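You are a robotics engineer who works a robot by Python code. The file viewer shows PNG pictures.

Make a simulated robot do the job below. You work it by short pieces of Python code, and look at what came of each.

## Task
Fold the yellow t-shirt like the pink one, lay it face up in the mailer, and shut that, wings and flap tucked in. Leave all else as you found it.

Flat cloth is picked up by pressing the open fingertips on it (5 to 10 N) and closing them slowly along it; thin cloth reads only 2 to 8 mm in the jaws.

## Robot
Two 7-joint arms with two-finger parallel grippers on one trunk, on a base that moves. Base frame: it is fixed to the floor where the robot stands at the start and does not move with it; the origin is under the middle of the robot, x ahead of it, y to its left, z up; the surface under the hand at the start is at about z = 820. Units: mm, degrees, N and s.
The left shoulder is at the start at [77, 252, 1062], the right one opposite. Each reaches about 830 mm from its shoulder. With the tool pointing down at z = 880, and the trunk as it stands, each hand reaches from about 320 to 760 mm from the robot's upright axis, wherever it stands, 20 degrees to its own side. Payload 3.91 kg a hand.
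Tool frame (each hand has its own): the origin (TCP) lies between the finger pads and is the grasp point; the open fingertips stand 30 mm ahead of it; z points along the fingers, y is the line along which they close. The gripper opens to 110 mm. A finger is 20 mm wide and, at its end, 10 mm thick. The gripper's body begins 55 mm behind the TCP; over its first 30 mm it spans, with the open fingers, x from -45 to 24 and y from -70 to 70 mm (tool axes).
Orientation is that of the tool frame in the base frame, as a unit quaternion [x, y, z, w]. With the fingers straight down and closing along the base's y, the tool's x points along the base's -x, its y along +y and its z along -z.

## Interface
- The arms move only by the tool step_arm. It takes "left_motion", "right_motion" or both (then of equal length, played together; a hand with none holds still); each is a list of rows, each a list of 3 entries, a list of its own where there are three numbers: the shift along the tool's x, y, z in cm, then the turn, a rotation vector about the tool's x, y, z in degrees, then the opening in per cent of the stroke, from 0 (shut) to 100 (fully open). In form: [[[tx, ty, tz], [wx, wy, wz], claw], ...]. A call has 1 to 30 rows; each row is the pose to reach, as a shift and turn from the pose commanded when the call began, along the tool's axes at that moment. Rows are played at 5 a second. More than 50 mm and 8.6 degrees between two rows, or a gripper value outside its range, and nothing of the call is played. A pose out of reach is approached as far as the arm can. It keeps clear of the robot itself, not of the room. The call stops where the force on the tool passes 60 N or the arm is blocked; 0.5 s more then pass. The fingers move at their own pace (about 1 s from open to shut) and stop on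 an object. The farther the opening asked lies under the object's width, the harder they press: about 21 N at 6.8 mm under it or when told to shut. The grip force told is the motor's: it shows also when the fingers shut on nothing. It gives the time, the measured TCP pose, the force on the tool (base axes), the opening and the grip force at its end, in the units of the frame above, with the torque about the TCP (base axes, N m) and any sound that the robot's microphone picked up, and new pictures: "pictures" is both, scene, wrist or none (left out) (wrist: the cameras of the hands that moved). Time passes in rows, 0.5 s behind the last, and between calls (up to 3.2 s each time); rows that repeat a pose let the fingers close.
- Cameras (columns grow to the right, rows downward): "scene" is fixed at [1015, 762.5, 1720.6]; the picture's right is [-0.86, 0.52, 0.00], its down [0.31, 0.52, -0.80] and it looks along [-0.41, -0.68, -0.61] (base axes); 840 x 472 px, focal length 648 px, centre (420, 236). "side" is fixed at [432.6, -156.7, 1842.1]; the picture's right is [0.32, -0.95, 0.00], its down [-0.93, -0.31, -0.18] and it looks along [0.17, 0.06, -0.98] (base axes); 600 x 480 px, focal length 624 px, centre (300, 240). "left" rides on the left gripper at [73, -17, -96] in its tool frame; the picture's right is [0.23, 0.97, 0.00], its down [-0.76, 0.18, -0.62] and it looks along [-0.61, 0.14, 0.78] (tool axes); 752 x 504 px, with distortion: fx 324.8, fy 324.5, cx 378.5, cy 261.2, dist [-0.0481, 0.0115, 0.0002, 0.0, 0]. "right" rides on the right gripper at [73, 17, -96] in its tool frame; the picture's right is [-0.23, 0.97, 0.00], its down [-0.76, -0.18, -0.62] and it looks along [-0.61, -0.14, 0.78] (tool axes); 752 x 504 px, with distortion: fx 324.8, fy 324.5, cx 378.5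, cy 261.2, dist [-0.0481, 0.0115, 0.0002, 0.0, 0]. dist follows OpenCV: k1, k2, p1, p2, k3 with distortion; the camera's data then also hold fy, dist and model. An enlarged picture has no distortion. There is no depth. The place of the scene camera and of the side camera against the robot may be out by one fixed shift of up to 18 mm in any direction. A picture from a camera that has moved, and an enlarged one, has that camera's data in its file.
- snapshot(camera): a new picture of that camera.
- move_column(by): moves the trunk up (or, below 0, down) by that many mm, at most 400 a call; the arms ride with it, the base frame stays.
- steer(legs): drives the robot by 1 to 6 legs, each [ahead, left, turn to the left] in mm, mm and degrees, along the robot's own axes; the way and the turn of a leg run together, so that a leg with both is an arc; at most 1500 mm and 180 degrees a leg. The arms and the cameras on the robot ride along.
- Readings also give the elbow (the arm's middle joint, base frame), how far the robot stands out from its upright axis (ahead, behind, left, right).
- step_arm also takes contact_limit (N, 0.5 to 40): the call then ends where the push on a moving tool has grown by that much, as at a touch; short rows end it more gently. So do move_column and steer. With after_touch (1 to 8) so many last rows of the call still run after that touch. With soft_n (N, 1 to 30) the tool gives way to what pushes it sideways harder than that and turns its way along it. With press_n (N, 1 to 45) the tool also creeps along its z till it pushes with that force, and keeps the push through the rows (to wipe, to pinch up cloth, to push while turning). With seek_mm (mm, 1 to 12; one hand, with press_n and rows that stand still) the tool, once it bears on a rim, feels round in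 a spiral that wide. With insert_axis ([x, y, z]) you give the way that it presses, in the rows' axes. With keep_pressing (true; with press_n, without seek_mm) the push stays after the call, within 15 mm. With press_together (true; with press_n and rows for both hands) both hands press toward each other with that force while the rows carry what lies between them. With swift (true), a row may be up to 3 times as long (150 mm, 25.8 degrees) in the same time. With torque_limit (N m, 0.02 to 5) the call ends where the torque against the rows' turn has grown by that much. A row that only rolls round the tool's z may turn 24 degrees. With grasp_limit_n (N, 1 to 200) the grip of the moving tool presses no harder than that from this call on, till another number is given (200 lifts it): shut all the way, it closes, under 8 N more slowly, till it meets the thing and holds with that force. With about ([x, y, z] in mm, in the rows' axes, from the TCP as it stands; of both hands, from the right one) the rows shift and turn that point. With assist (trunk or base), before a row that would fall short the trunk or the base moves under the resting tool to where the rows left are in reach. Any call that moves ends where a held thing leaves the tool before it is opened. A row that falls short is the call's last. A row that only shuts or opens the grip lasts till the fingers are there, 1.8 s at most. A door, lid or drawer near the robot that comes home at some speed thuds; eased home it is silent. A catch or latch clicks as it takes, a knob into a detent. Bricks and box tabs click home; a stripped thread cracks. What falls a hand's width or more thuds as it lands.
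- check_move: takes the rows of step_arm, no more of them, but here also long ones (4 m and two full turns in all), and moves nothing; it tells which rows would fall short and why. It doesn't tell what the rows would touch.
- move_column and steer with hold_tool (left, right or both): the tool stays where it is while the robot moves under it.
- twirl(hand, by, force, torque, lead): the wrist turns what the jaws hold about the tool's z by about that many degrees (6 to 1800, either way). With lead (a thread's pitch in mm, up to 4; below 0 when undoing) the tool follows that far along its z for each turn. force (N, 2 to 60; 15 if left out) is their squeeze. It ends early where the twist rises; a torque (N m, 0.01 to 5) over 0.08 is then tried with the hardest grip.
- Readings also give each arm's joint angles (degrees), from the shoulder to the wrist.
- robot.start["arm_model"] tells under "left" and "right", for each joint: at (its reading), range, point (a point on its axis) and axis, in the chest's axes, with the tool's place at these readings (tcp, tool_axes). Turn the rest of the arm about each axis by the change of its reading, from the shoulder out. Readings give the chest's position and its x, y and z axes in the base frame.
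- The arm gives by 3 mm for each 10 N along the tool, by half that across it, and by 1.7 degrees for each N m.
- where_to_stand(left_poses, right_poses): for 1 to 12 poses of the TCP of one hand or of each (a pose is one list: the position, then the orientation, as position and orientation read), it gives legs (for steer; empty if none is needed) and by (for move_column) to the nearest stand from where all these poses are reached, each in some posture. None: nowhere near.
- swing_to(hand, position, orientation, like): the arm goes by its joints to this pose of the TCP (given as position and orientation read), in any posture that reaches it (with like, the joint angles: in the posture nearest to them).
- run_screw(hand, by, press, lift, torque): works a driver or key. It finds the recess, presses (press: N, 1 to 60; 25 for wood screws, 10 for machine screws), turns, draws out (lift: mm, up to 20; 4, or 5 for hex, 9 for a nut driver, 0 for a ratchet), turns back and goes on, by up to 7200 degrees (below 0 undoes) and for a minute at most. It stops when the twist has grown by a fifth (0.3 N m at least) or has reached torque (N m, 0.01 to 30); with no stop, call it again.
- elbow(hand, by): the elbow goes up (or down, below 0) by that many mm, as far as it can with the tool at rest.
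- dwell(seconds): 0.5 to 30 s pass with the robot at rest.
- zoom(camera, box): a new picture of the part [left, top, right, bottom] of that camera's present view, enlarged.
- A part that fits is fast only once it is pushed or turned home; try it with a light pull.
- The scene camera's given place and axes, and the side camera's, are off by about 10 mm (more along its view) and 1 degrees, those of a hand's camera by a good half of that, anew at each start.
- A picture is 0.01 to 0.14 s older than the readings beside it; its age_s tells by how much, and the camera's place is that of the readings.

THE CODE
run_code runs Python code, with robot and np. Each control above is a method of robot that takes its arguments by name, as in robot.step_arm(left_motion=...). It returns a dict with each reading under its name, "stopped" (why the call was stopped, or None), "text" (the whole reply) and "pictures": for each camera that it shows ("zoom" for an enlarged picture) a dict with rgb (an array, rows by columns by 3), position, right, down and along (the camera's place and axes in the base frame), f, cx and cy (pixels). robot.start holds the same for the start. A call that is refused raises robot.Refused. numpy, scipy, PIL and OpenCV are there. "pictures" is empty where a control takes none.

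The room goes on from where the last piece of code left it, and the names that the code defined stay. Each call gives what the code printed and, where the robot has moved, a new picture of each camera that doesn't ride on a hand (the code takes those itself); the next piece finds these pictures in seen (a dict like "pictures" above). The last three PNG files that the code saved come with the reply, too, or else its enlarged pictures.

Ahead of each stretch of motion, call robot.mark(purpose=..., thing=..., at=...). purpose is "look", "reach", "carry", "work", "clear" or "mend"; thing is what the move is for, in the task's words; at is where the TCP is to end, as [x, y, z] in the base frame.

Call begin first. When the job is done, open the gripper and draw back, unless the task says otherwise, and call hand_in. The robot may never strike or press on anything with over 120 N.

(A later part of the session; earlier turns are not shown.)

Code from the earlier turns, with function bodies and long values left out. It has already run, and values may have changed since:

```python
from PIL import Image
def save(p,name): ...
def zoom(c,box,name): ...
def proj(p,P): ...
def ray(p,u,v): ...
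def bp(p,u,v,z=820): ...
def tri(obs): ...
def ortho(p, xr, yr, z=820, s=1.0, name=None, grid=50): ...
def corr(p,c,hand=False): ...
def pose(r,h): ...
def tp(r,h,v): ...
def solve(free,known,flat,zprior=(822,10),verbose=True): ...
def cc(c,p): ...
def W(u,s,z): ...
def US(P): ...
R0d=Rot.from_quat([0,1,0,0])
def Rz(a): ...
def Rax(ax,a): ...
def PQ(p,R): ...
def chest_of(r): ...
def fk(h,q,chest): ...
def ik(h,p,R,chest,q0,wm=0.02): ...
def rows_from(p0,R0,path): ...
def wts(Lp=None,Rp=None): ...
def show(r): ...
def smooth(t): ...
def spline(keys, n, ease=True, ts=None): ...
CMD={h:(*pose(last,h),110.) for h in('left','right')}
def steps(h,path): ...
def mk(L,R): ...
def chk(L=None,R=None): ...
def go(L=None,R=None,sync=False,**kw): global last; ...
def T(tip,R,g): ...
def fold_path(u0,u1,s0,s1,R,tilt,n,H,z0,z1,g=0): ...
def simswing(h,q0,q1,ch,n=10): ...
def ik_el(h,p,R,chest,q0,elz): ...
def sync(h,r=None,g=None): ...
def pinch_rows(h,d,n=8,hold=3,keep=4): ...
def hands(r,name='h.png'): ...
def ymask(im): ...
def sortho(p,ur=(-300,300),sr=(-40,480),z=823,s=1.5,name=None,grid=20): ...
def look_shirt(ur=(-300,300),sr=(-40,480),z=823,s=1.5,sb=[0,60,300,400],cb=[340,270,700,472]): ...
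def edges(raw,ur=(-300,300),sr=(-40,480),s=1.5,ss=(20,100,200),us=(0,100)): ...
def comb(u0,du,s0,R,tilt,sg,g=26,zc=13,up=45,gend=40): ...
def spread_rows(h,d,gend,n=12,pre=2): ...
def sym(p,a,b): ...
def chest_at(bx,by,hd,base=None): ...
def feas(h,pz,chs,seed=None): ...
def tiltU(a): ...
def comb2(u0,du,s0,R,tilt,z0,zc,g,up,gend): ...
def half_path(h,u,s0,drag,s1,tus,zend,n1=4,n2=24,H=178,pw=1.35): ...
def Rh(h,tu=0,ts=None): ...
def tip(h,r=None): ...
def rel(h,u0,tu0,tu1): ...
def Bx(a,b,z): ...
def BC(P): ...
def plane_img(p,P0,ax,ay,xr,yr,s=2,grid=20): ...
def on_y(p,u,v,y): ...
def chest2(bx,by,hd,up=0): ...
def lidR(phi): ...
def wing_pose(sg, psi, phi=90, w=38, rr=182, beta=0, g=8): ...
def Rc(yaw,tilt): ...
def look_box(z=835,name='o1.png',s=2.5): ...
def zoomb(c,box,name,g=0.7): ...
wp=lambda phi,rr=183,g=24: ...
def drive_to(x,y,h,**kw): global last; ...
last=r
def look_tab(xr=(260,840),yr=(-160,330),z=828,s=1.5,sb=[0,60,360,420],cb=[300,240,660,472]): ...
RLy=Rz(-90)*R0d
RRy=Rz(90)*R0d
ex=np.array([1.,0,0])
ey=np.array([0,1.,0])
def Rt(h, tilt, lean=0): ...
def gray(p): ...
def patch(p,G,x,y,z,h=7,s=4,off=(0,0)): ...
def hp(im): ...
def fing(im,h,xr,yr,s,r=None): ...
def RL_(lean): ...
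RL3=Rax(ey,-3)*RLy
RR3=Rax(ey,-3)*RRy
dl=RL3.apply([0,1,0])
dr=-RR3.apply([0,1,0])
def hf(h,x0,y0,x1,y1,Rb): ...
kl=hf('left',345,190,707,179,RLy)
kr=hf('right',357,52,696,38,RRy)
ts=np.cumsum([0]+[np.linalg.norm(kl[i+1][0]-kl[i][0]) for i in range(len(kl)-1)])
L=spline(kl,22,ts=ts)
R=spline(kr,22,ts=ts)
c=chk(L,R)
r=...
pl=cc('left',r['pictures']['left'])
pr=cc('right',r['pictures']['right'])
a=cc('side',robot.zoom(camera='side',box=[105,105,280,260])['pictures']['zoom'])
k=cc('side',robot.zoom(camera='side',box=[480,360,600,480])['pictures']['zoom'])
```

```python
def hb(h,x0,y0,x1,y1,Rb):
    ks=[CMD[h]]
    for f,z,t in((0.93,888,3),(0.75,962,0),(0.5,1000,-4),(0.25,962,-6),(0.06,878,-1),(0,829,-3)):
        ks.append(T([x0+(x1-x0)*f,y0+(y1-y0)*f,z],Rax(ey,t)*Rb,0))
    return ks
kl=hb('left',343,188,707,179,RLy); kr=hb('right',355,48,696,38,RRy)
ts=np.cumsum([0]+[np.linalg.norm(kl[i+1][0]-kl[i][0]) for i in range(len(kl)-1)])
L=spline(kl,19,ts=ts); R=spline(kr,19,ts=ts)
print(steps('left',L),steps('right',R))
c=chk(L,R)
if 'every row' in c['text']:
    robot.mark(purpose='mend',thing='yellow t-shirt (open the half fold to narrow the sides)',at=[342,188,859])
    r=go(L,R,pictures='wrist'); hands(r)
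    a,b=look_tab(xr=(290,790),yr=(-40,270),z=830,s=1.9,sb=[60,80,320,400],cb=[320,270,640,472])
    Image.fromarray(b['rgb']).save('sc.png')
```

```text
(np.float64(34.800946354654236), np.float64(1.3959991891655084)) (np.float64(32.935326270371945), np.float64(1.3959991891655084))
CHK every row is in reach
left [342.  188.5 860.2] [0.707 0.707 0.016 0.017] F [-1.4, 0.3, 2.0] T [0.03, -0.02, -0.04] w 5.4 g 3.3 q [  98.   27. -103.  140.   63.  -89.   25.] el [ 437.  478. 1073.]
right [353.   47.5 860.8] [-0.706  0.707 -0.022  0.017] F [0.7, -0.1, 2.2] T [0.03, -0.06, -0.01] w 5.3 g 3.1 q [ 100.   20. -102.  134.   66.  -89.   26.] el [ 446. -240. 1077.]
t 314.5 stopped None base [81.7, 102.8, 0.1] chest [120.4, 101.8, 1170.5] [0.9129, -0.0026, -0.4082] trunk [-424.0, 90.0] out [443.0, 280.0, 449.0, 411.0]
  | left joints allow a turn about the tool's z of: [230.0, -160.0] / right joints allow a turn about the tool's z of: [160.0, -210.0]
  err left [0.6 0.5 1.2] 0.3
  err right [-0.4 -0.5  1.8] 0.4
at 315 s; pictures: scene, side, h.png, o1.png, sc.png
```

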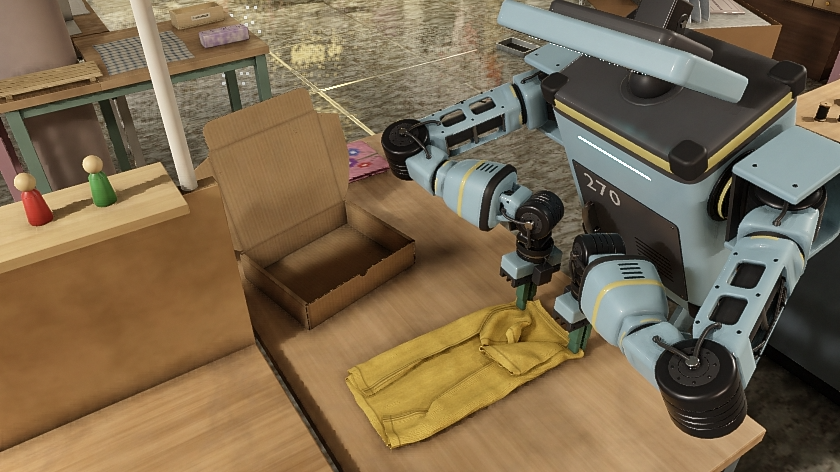

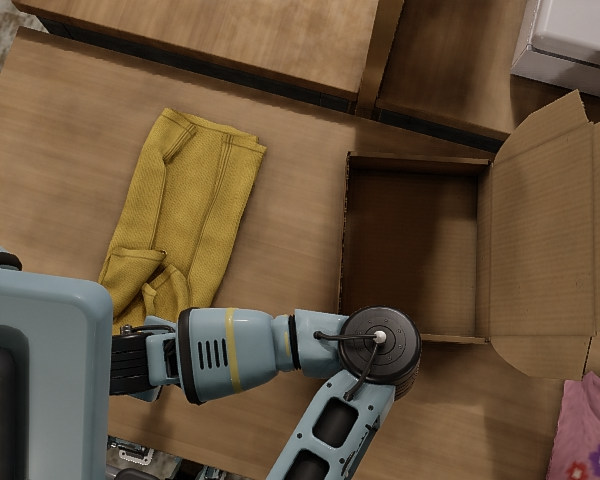

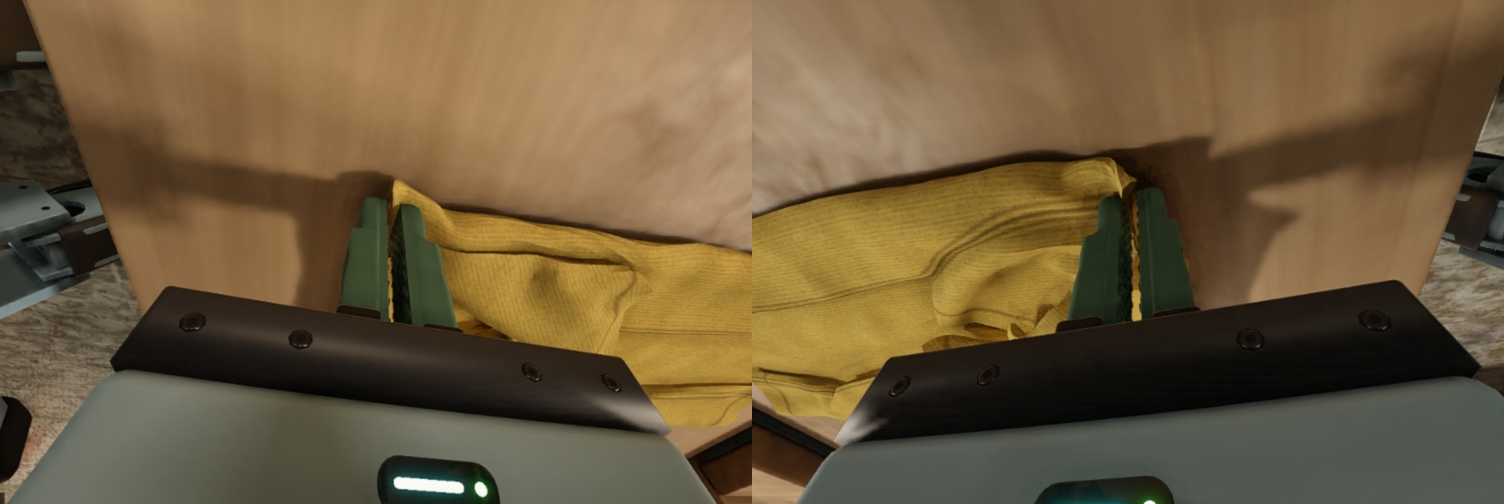

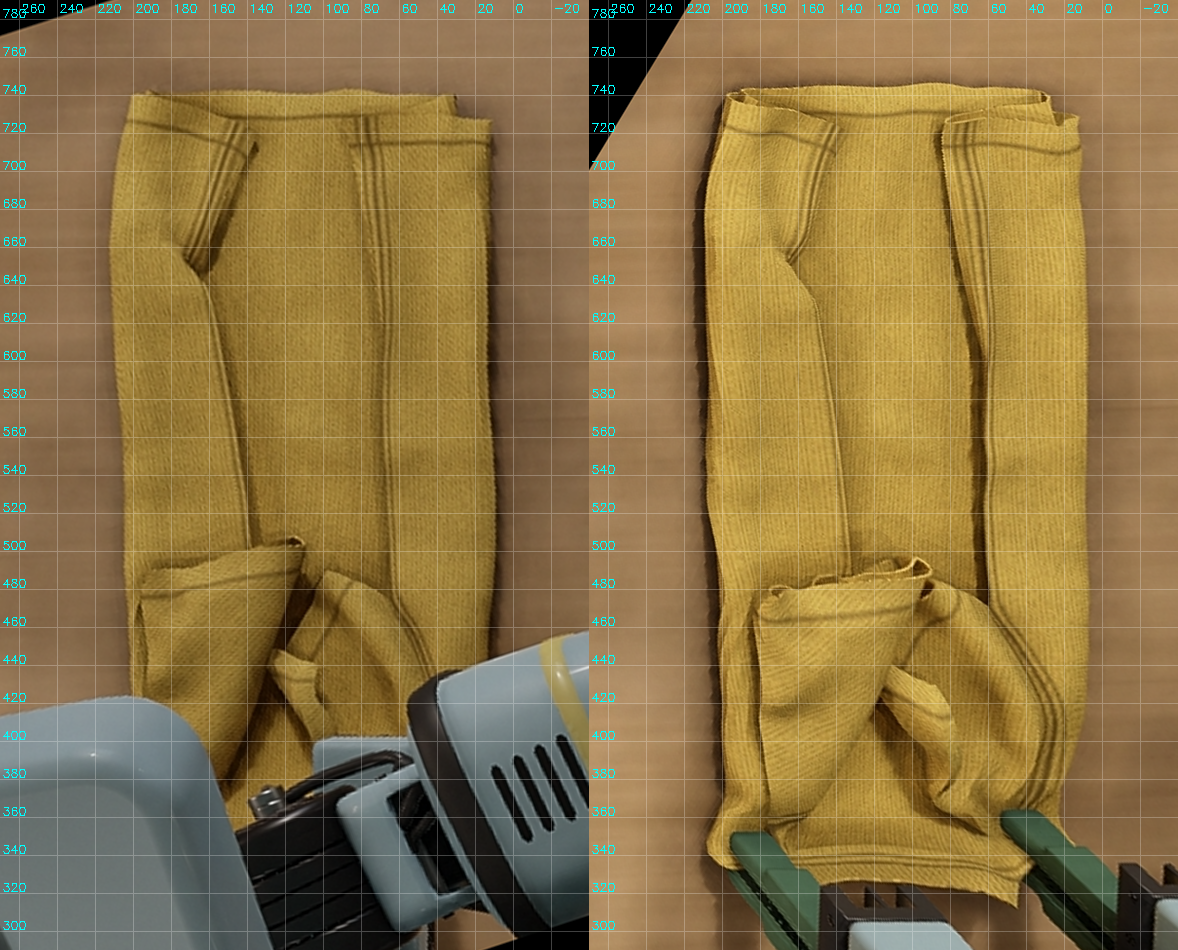

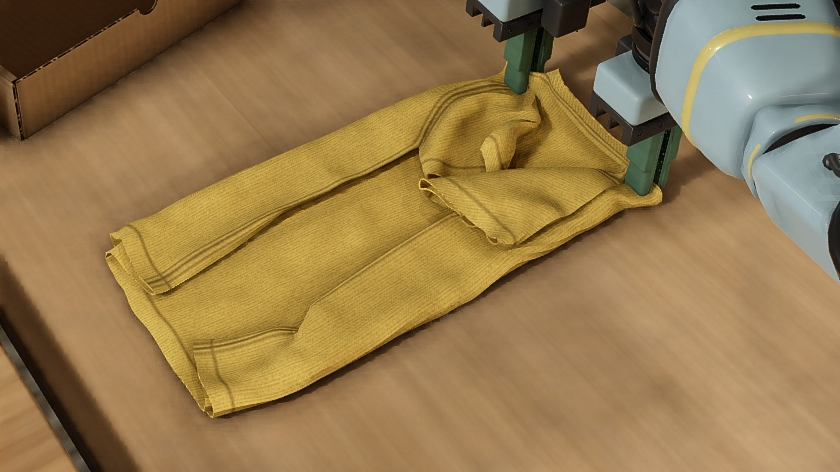

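```python
zs=zoomb('scene',[470,295,570,385],'z1.png',0.9)
za=zoomb('side',[95,230,205,318],'z2.png',0.9)
zl=zoomb('left',[420,200,700,388],'z3.png',0.9)
```

```text
at 315 s; pictures: z1.png, z2.png, z3.png
```

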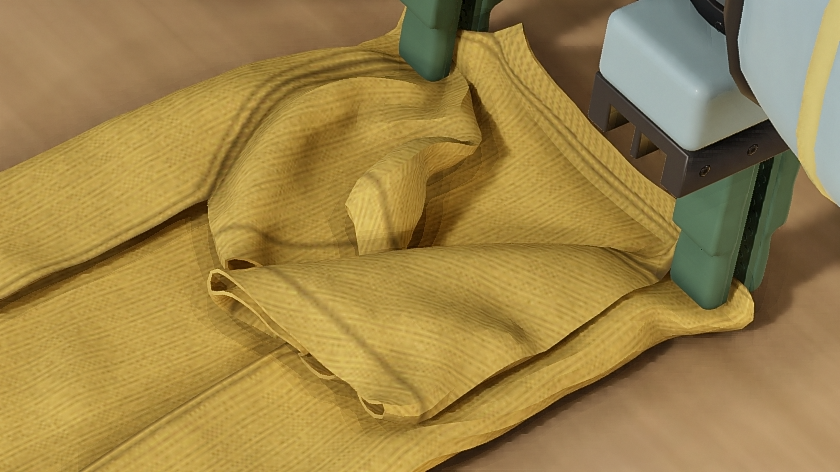

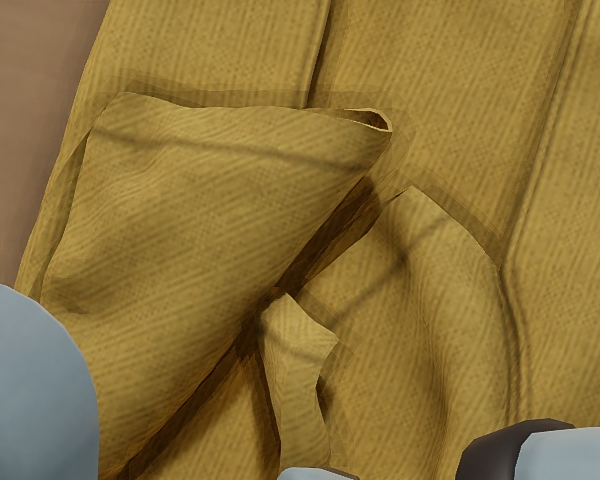

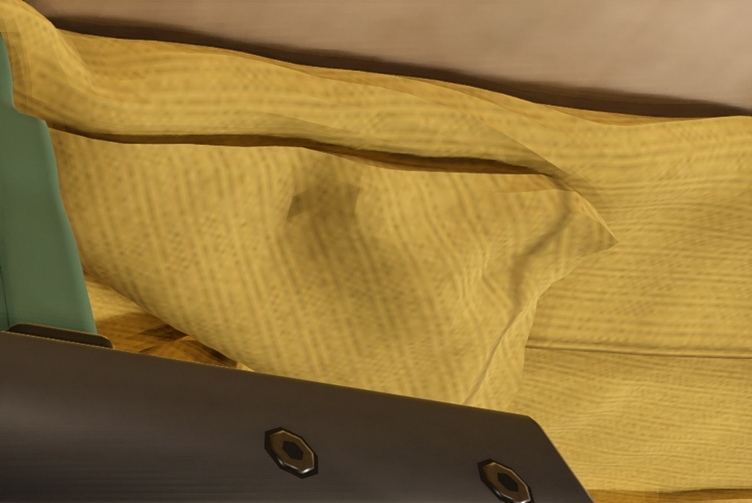

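```python
for nm,o in dict(ltip=[(zs,372,412),(za,120,93),(zl,616,241)],lseam=[(zs,424,418),(za,92,128),(zl,566,180)],lunder=[(zs,210,275),(za,391,130)],rtip=[(zs,347,203),(za,340,341)],rseam=[(zs,366,176),(za,322,366)],rseam2=[(zs,386,248),(za,262,322)],runder=[(zs,228,262),(za,410,186)],rarm=[(zs,207,202),(za,498,266)]).items():
    X,e=tri(o); print(nm,X.round(1),np.round(e,1))
```

```text
ltip [488.7 184.2 844.9] [2.4 1.9 1. ]
lseam [474.5 191.7 839.2] [2.  1.1 1.9]
lunder [502.1 104.7 847.4] [0. 0.]
rtip [438.4  98.4 843.8] [0.8 0.8]
rseam [430.2  98.2 853. ] [0.4 0.4]
rseam2 [437.5 122.2 841.6] [0.3 0.3]
runder [488.4  96.1 838.6] [0.5 0.5]
rarm [474.5  64.  833.4] [0.4 0.4]
at 315 s; pictures: none, as the robot has not moved
```

```python
tL=tp(last,'left',[0,0,30]); tR=tp(last,'right',[0,0,30]); tL[2]=tR[2]=830
RA=Rz(-15)*R0d
Lo=[T(tL-ex*(g-5)/2,RL3,g) for g in (12,20,28)]; Ro=[T(tR-ex*(g-5)/2,RR3,g) for g in (12,20,28)]
L=Lo+spline([Lo[-1],T(tL+[-8,2,32],Rax(ey,2)*RLy,28),T([390,240,895],Rz(-55)*R0d,30),T([460,275,900],Rz(-15)*R0d,30)],16)
R=Ro+spline([Ro[-1],T(tR+[-10,0,32],Rz(80)*R0d,30),T([385,60,892],Rz(30)*R0d,36),T([422,108,872],RA,38)],16)
print(steps('left',L),steps('right',R))
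c=chk(L,R)
if 'every row' in c['text']:
    robot.mark(purpose='mend',thing='yellow t-shirt (right sleeve tip)',at=[422,108,902])
    r=go(L,R,pictures='wrist'); hands(r)
    pl=cc('left',r['pictures']['left']); pr=cc('right',r['pictures']['right'])
    i1=ortho(pl,(370,510),(90,230),840,4.5,grid=20); i2=fing(ortho(pr,(350,490),(40,180),845,4.5,grid=20),'right',(350,490),(40,180),4.5)
    Image.fromarray(np.hstack([i1,i2])).save('o2.png')
```

```text
(np.float64(19.806803893532795), np.float64(6.297609165515091)) (np.float64(15.200516348993334), np.float64(8.211696419489495))
CHK every row is in reach
left [462.1 274.5 929.6] [ 0.126  0.992  0.    -0.001] F [-1.4, 0.6, 0.0] T [0.01, -0.01, 0.02] w 29.9 g 0.0 q [105.  47. -88. 129.  82. -90.  67.] el [ 388.  578. 1122.]
right [420.6 106.9 902.1] [ 0.129  0.992 -0.005  0.002] F [0.5, -0.1, 0.0] T [-0.01, -0.03, 0.0] w 37.4 g 0.2 q [ 97.  13. -86. 116.  74. -98. 117.] el [ 456. -194. 1066.]
t 319.0 stopped None base [81.8, 102.8, 0.1] chest [120.4, 101.3, 1171.1] [0.9114, -0.0026, -0.4114] trunk [-424.0, 90.0] out [441.0, 281.0, 540.0, 356.0]
  | left joints allow a turn about the tool's z of: [240.0, -100.0] / right joints allow a turn about the tool's z of: [60.0, -290.0]
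  err left [ 2.1 -0.5 -0.4] 0.5
  err right [-1.4 -1.1  0.1] 0.6
at 319 s; pictures: scene, side, h.png, o2.png
```

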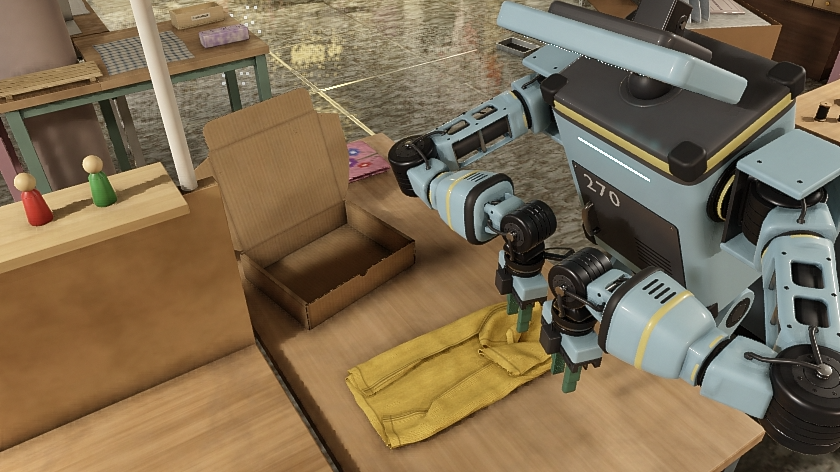

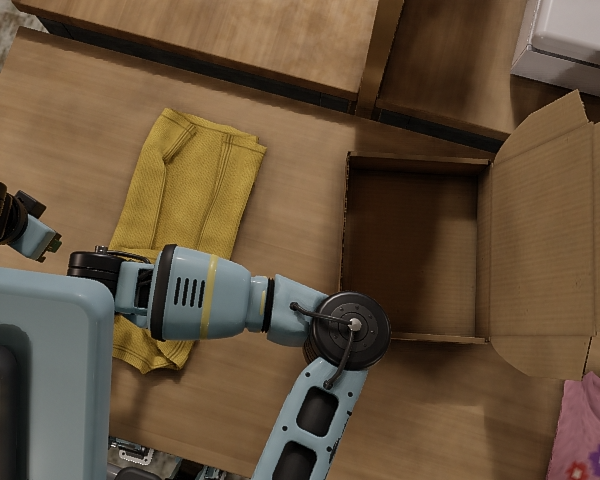

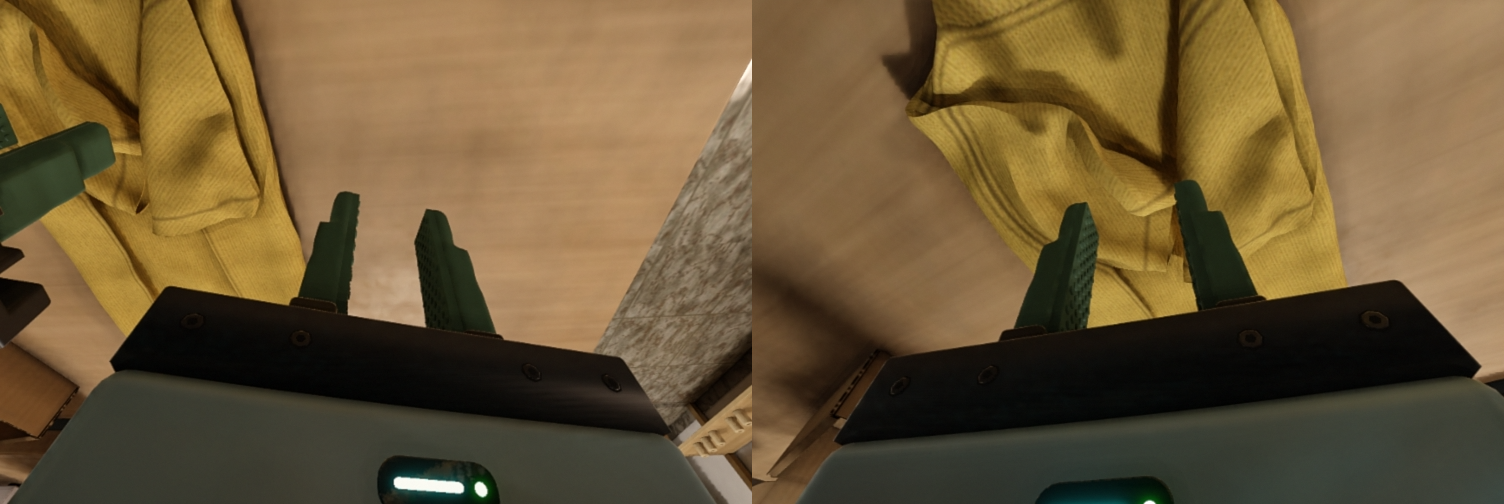

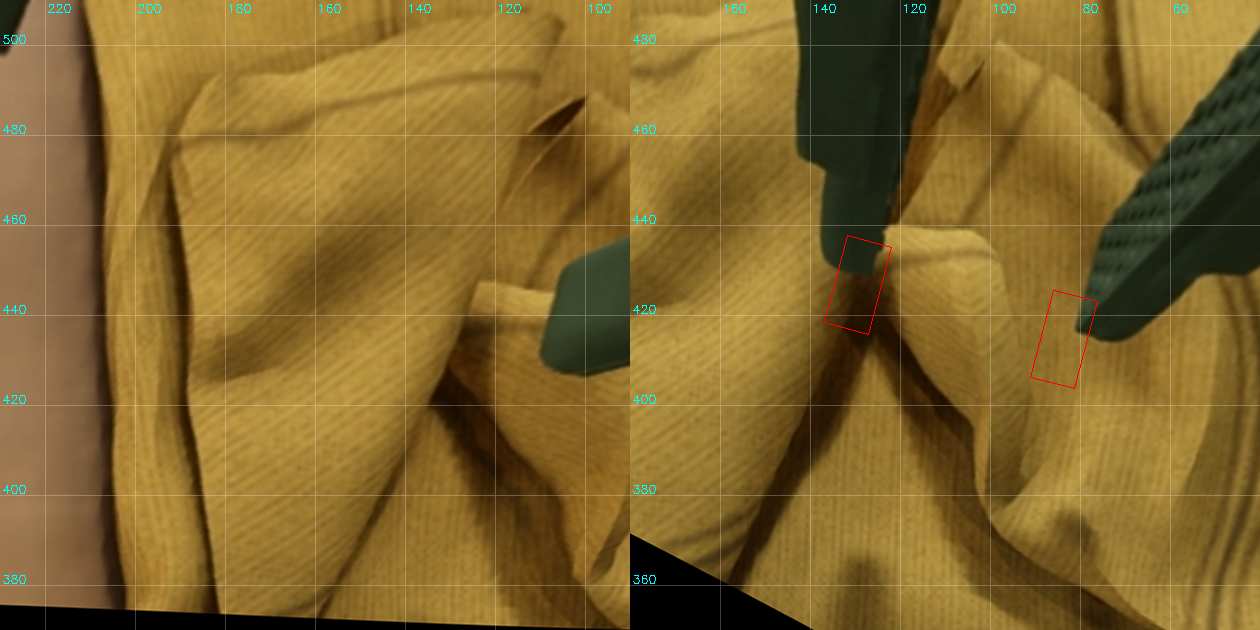

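```python
t0=np.array([425,109,837.]); d=RA.apply([0,1,0])
R=spline([CMD['right'],T(t0,RA,36)],4)+[T(t0+d*(36-max(g,4))/4,RA,g) for g in (30,24,18,12,6,0,0,0)]
robot.mark(purpose='mend',thing='yellow t-shirt (right sleeve tip)',at=[427,117,867])
r=go(None,R)
zr=zoomb('right',[200,100,560,341],'z2.png',0.9)
if 2<r['right_width']<9:
    R=spline([CMD['right'],T([418,116,872],RA,0),T([408,70,935],Rz(-8)*R0d,0),T([404,-10,962],R0d,0),T([402,-80,940],R0d,0)],13)
    L=[CMD['left']]*5+spline([CMD['left'],T([464,205,885],Rz(-3)*R0d,30),T([464,182,862],R0d,30)],8)
    print(steps('left',L),steps('right',R))
    c=chk(L,R)
    if 'every row' in c['text']:
        robot.mark(purpose='mend',thing='yellow t-shirt (left sleeve tip)',at=[464,182,892])
        r=go(L,R,pictures='wrist'); hands(r)
        pl=cc('left',r['pictures']['left'])
        Image.fromarray(fing(ortho(pl,(390,530),(100,240),840,4.5,grid=20),'left',(390,530),(100,240),4.5)).save('o2.png')
```

```text
left [461.7 275.  929.6] [ 0.127  0.992  0.    -0.001] F [-0.1, 0.7, -0.5] T [-0.01, 0.02, -0.03] w 29.9 g 0.0 q [105.  47. -88. 129.  82. -90.  67.] el [ 384.  576. 1123.]
right [426.5 115.7 868.5] [ 0.132  0.991 -0.002  0.002] F [-0.8, 0.8, 0.3] T [-0.02, -0.03, 0.0] w 2.6 g 20.6 q [ 94.  12. -89. 113.  70. -95. 115.] el [ 450. -188. 1044.]
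t 321.8 stopped None base [81.7, 102.8, 0.1] chest [120.3, 101.3, 1171.1] [0.9115, -0.0026, -0.4113] trunk [-424.0, 90.0] out [436.0, 281.0, 540.0, 347.0]
  | right joints allow a turn about the tool's z of: [70.0, -290.0]
  err right [-0.6 -1.   1.5] 0.4
(np.float64(15.60530136875518), np.float64(2.6915201856808055)) (np.float64(27.41535322648697), np.float64(2.479072447891163))
CHK every row is in reach
left [465.1 182.2 891.2] [ 0.001  1.     0.002 -0.003] F [0.6, -1.0, 0.6] T [0.0, 0.04, -0.05] w 29.9 g 0.1 q [100.  29. -90. 119.  76. -90.  90.] el [ 434.  486. 1087.]
right [401.1 -80.1 971.8] [ 0.002  1.    -0.002  0.001] F [-0.4, -0.3, 0.5] T [0.02, -0.01, -0.03] w 2.6 g 21.5 q [102.  49. -78. 141.  87. -98.  91.] el [ 375. -384. 1121.]
t 324.8 stopped None base [81.7, 102.8, 0.1] chest [121.7, 101.3, 1171.4] [0.9127, -0.0025, -0.4086] trunk [-424.0, 90.0] out [440.0, 280.0, 448.0, 553.0]
  | left joints allow a turn about the tool's z of: [260.0, -90.0] / right joints allow a turn about the tool's z of: [80.0, -260.0]
  err left [ 1.1  0.2 -0.8] 0.4
  err right [-0.9 -0.1  1.8] 0.3
at 325 s; pictures: scene, side, z2.png, h.png, o2.png
```

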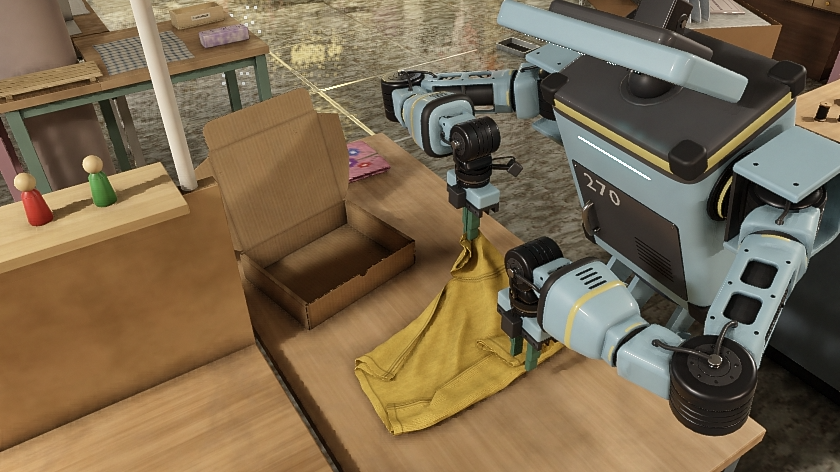

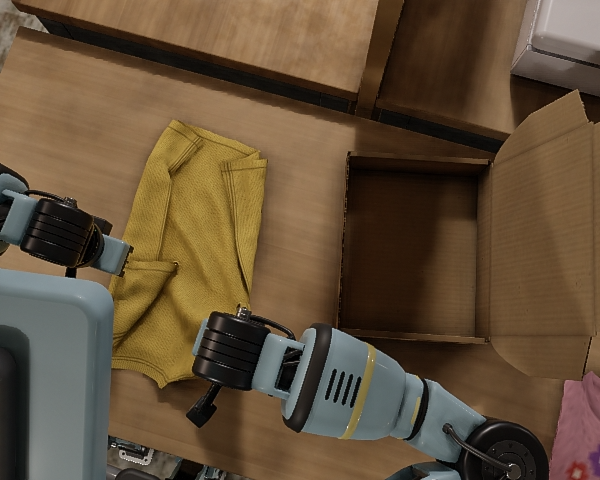

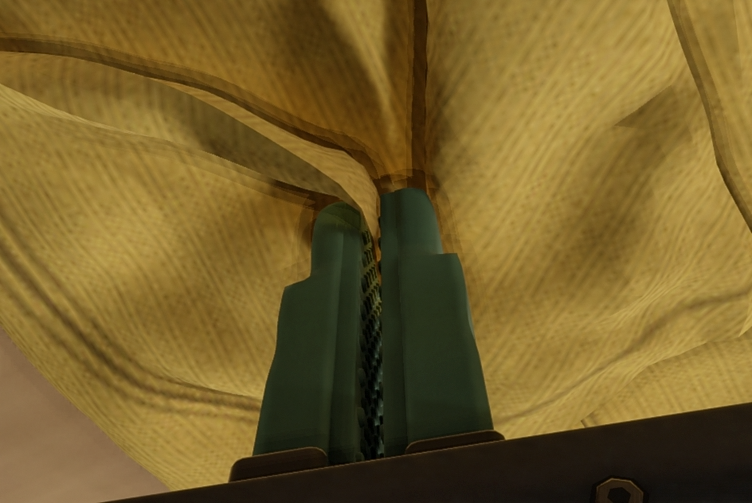

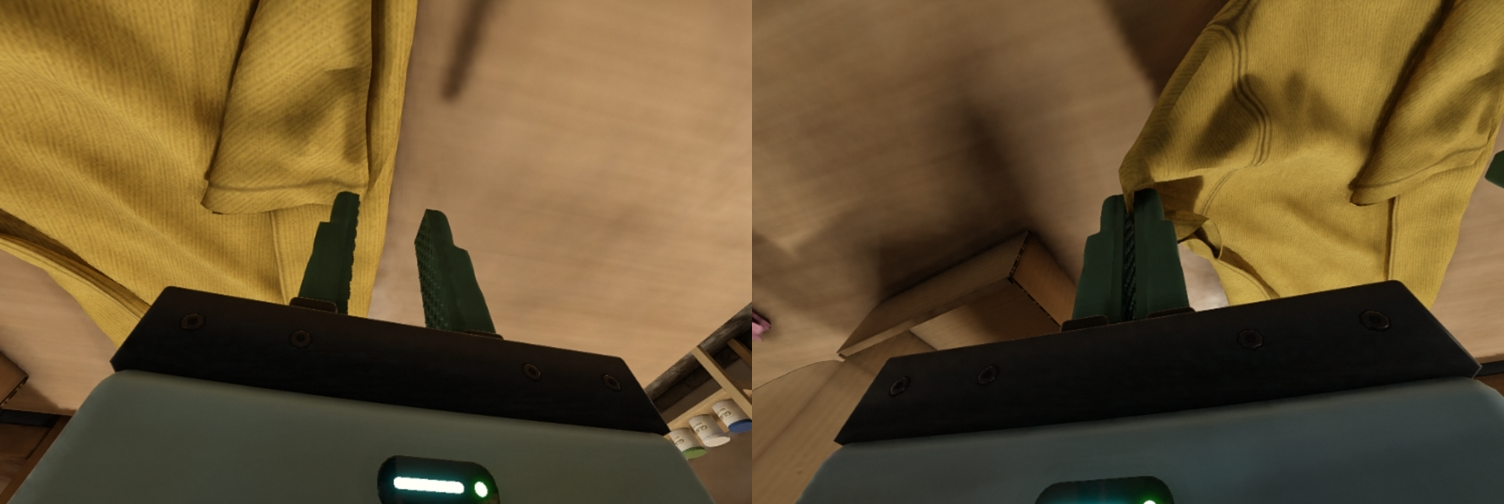

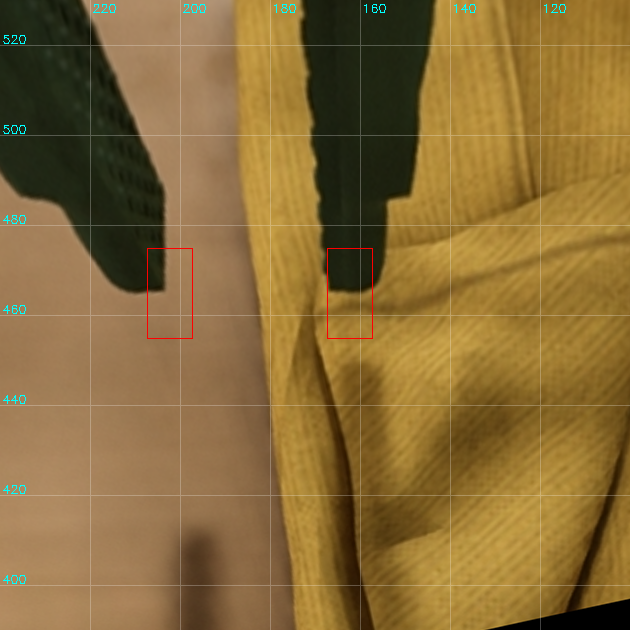

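```python
a,b=look_tab(xr=(260,770),yr=(-80,260),z=830,s=1.9,sb=[60,80,320,410],cb=[320,220,640,472])
pr=cc('right',r['pictures']['right'])
zl=zoomb('left',[170,0,470,280],'z1.png',0.9)
```

```text
at 325 s; pictures: o1.png, z1.png
```

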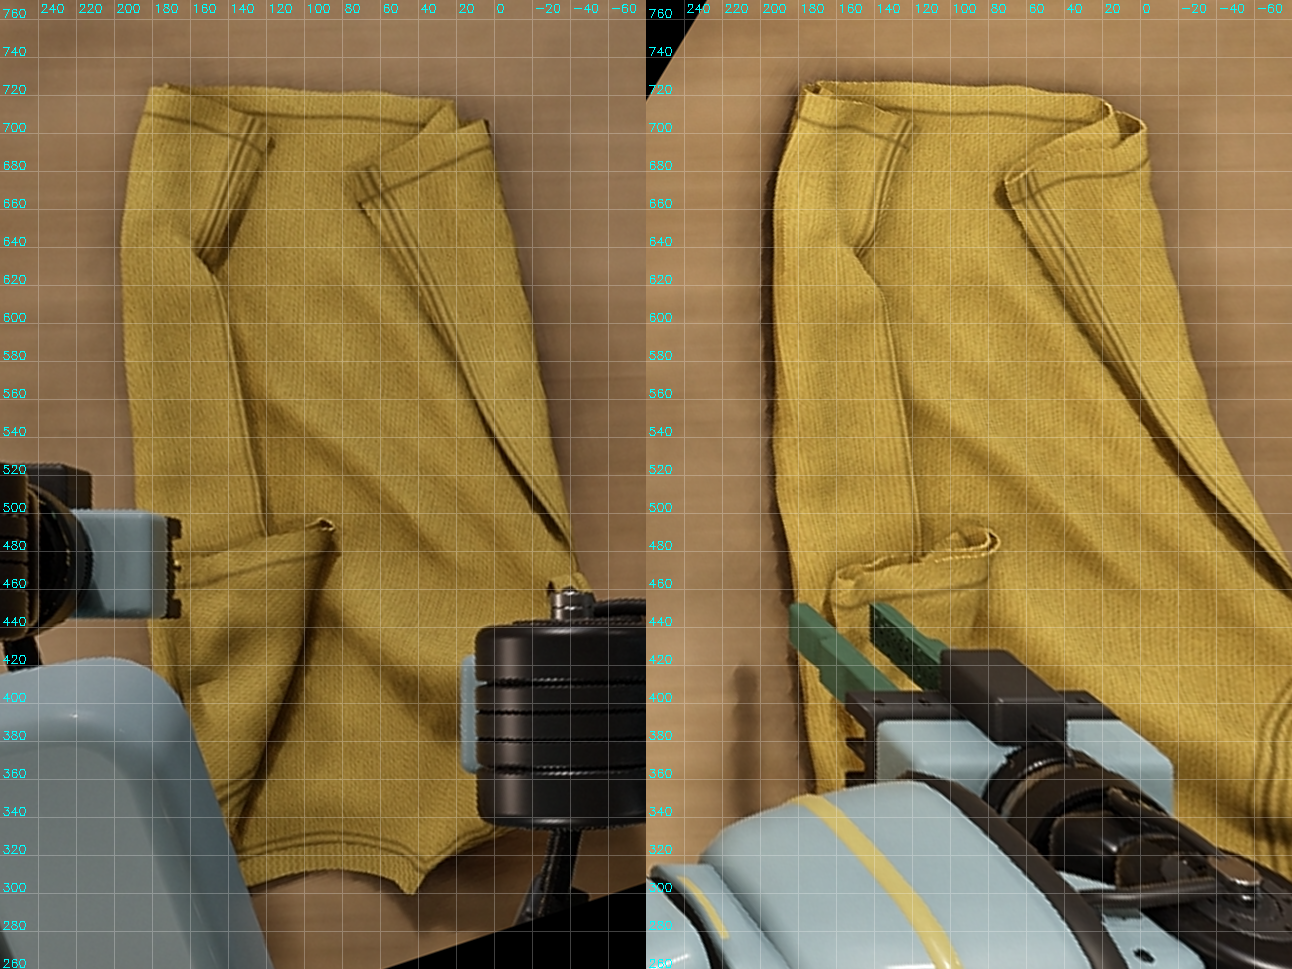

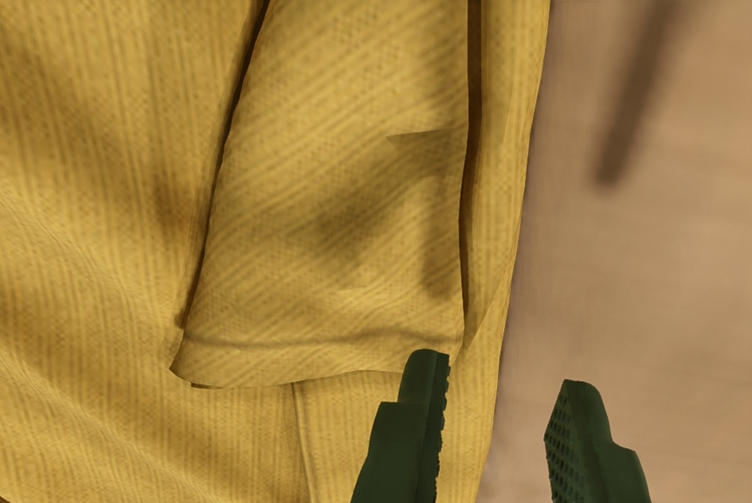

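```python
RB=Rz(8)*R0d; d=-RB.apply([0,1,0]); t0=np.array([449,161,835.])
L=spline([CMD['left'],T(t0+[2,2,17],RB,29),T(t0,RB,28)],5)+[T(t0+d*(28-max(g,4))/2,RB,g) for g in (23,18,13,8,3,0,0,0)]
robot.mark(purpose='mend',thing='yellow t-shirt (left sleeve tip)',at=[451,149,865])
r=go(L,None)
zl=zoomb('left',[200,100,560,341],'z1.png',0.9); zs=zoomb('scene',[470,310,570,390],'z2.png',0.9)
```

```text
left [450.8 150.7 864.1] [-0.071  0.998  0.     0.   ] F [-0.7, -0.6, 0.1] T [0.01, 0.03, -0.03] w 2.6 g 20.8 q [ 97.  24. -92. 117.  72. -89. 102.] el [ 443.  456. 1067.]
right [401.3 -79.6 972. ] [ 0.002  1.    -0.002  0.001] F [0.5, 0.1, -0.6] T [0.02, 0.0, -0.04] w 2.6 g 21.0 q [102.  49. -78. 141.  88. -98.  91.] el [ 374. -383. 1121.]
t 328.3 stopped None base [81.7, 102.8, 0.1] chest [121.7, 101.6, 1171.2] [0.9126, -0.0026, -0.4089] trunk [-424.0, 90.0] out [439.0, 280.0, 416.0, 553.0]
  | left joints allow a turn about the tool's z of: [280.0, -80.0]
  err left [ 0.1  1.6 -0.9] 0.1
at 328 s; pictures: scene, side, z1.png, z2.png
```

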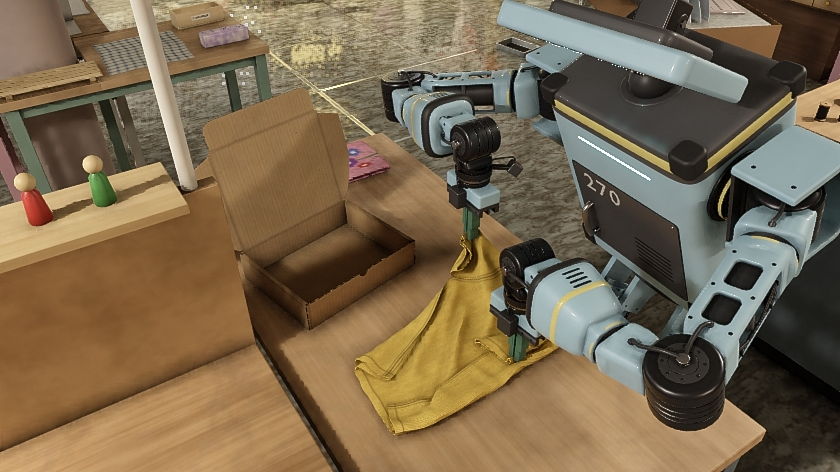

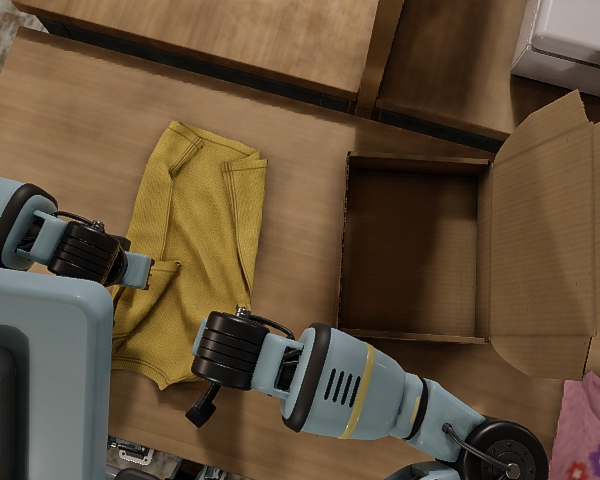

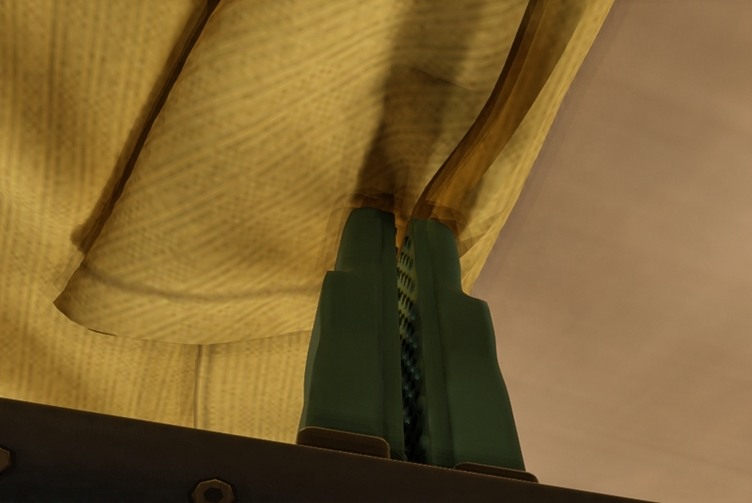

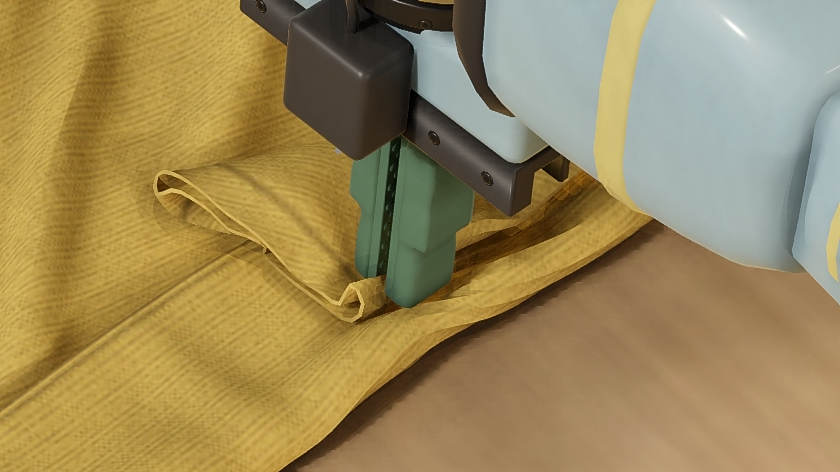

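```python
RB2=Rz(-55)*R0d
L=spline([CMD['left'],T([444,140,868],Rz(0)*R0d,0),T([418,100,888],Rz(-25)*R0d,0),T([394,62,866],Rz(-48)*R0d,0),T([389,54,840],RB2,0)],12)
R=spline([CMD['right'],T([398,-84,918],R0d,0)],12)
print(steps('left',L),steps('right',R))
d=-RB2.apply([0,1,0]); print(d)
c=chk(L+[T(np.array([389,54,836])+d*32,RB2,20)],R+[R[-1]])
if 'every row' in c['text']:
    robot.mark(purpose='mend',thing='yellow t-shirt (lay the left sleeve across)',at=[389,54,870])
    r=go(L,R,pictures='wrist'); hands(r)
    zs=zoomb('scene',[440,250,620,400],'z2.png',0.9)
```

```text
(np.float64(17.136564182991705), np.float64(6.526041666666672)) (np.float64(2.353066189579311), np.float64(0.0))
[-0.81915204 -0.57357644 -0.        ]
CHK every row is in reach
left [389.   56.2 869.1] [ 0.462  0.887 -0.001 -0.001] F [1.1, -0.2, 0.0] T [0.01, 0.0, 0.01] w 2.6 g 21.0 q [100.   6. -97. 113.  74. -88.  54.] el [ 464.  352. 1079.]
right [398.2 -85.  949.5] [ 0.002  1.    -0.002  0.001] F [0.4, -0.6, 0.0] T [0.01, 0.0, -0.01] w 2.6 g 21.0 q [ 99.  50. -80. 142.  83. -97.  90.] el [ 367. -387. 1109.]
t 331.2 stopped None base [81.7, 102.8, 0.1] chest [121.6, 101.5, 1171.7] [0.913, -0.0026, -0.408] trunk [-424.0, 90.0] out [451.0, 280.0, 320.0, 558.0]
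  | left joints allow a turn about the tool's z of: [230.0, -130.0] / right joints allow a turn about the tool's z of: [60.0, -260.0]
  err left [ 0.   2.2 -0.9] 0.2
  err right [ 0.2 -1.   1.5] 0.3
at 331 s; pictures: scene, side, h.png, z2.png
```

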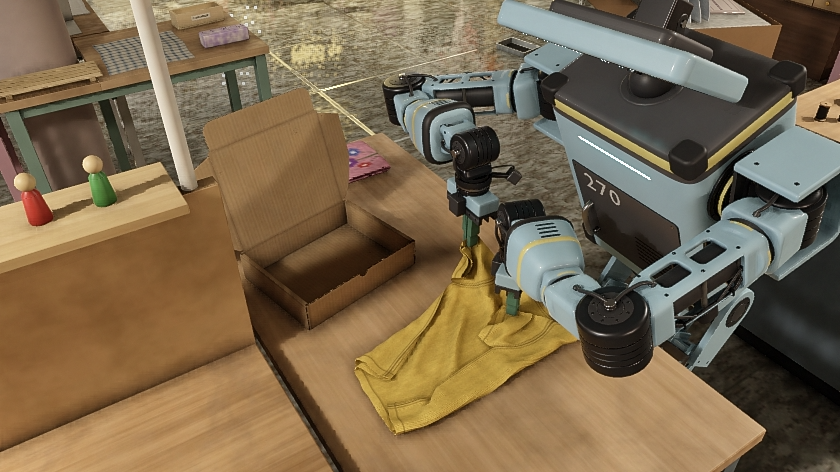

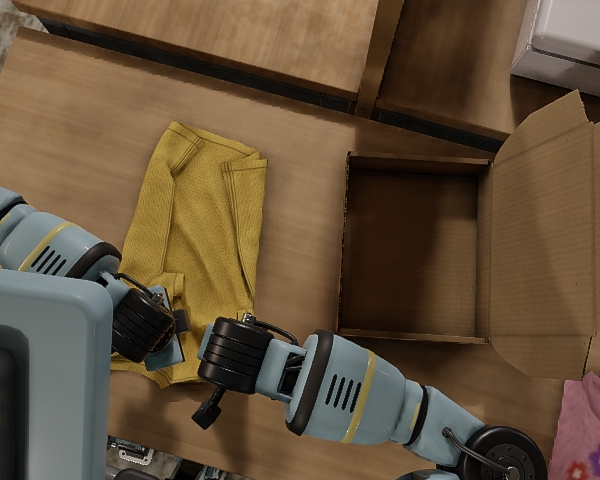

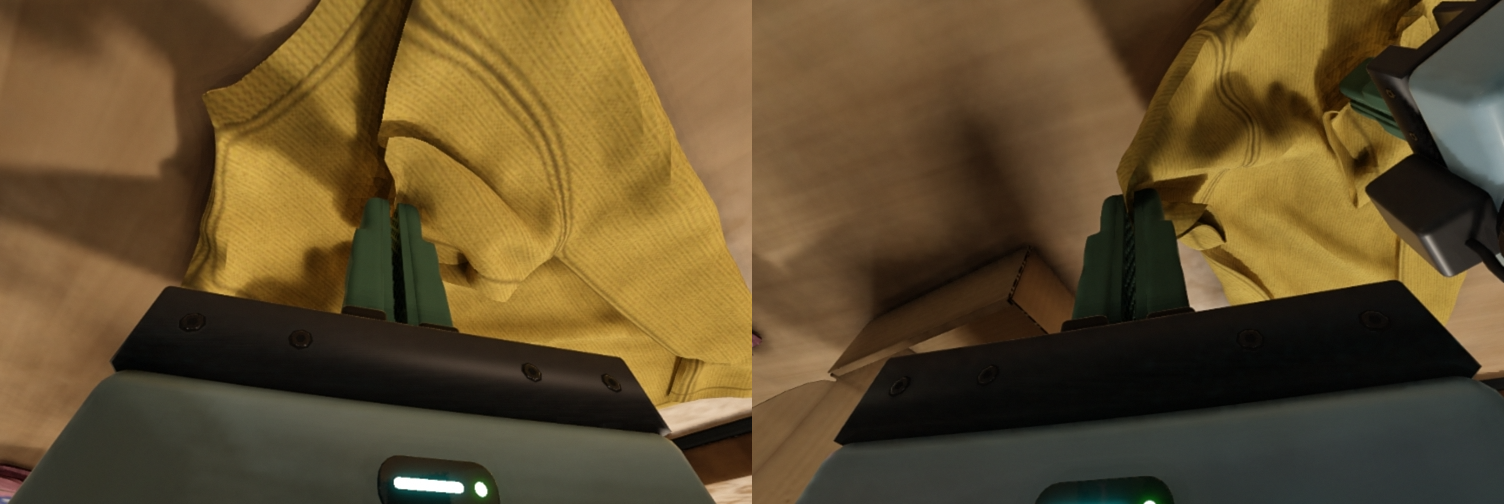

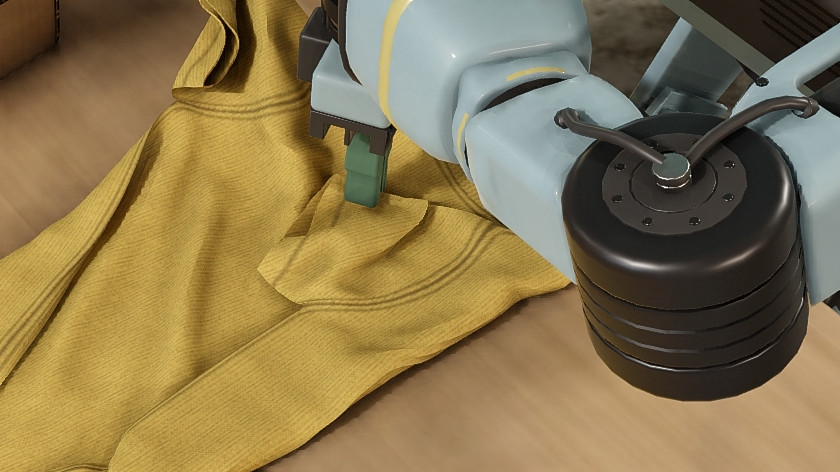

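```python
RB3=Rz(-45)*R0d; d=-RB3.apply([0,1,0]); t0=np.array([383,38,836.])
L=spline([CMD['left'],T(t0,RB3,0)],3)+[T(t0+d*(g-3)/2,RB3,g) for g in (9,15,18)]+[T(t0+d*(7.5+k)+[0,0,z],RB3,18) for k,z in((7,0),(13,3),(14,18))]
L+=spline([L[-1],T([390,50,888],Rz(-38)*R0d,20),T([510,170,905],Rz(-15)*R0d,26),T([632,175,880],R0d,30)],14); L+=[L[-1]]*7
R=[CMD['right']]*14+spline([CMD['right'],T([396,-40,945],R0d,0),T([394,25,962],R0d,0),T([392,110,925],R0d,0),T([390,156,850],Rz(-5)*R0d,0)],16)
print(len(L),len(R),steps('left',L),steps('right',R))
print([int(l[0][1]-q[0][1]) for l,q in zip(L,R)],[int(l[0][0]-q[0][0]) for l,q in zip(L,R)])
c=chk(L,R)
if 'every row' in c['text']:
    robot.mark(purpose='mend',thing='yellow t-shirt (lay the right sleeve across)',at=[390,156,880])
    r=go(L,R,pictures='wrist'); hands(r)
    a,b=look_tab(xr=(260,770),yr=(-60,260),z=830,s=1.9,sb=[60,80,320,410],cb=[320,250,640,472])
    pl=cc('left',r['pictures']['left']); pr=cc('right',r['pictures']['right'])
    Image.fromarray(np.hstack([fing(ortho(pl,(540,740),(30,230),832,3.3,grid=20),'left',(540,740),(30,230),3.3),ortho(pr,(280,480),(-20,210),835,3.3,grid=20)])).save('o2.png')
```

```text
30 30 (np.float64(34.20217194931657), np.float64(4.125842818872853)) (np.float64(25.02049534937939), np.float64(1.1760922447080975))
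[133, 126, 122, 119, 117, 116, 111, 107, 106, 114, 125, 139, 159, 184, 202, 214, 215, 202, 184, 163, 142, 119, 96, 76, 60, 47, 37, 28, 22, 18] [-10, -13, -15, -17, -19, -20, -25, -29, -30, -24, -15, -3, 11, 30, 51, 75, 99, 125, 151, 177, 201, 222, 239, 239, 240, 240, 241, 241, 241, 241]
CHK every row is in reach
left [633.3 177.3 908.9] [-0.002  1.    -0.001 -0.001] F [0.8, 0.6, -0.4] T [-0.02, -0.03, 0.02] w 30.0 g 0.1 q [104.  19. -86.  81.  80. -89.  62.] el [ 460.  429. 1104.]
right [388.5 156.  880.5] [ 0.041  0.999 -0.001  0.001] F [-0.2, -0.8, -0.7] T [-0.05, -0.02, -0.01] w 2.6 g 21.5 q [100.   4. -96. 112.  75. -90. 114.] el [ 461. -146. 1082.]
t 337.8 stopped None base [81.8, 102.8, 0.1] chest [121.7, 101.6, 1171.6] [0.9128, -0.0026, -0.4083] trunk [-424.0, 90.0] out [600.0, 280.0, 400.0, 316.0]
  | left joints allow a turn about the tool's z of: [230.0, -110.0] / right joints allow a turn about the tool's z of: [70.0, -290.0]
  err left [ 1.3  2.3 -1.1] 0.3
  err right [-1.5  0.   0.5] 0.3
at 338 s; pictures: scene, side, h.png, o1.png, o2.png
```

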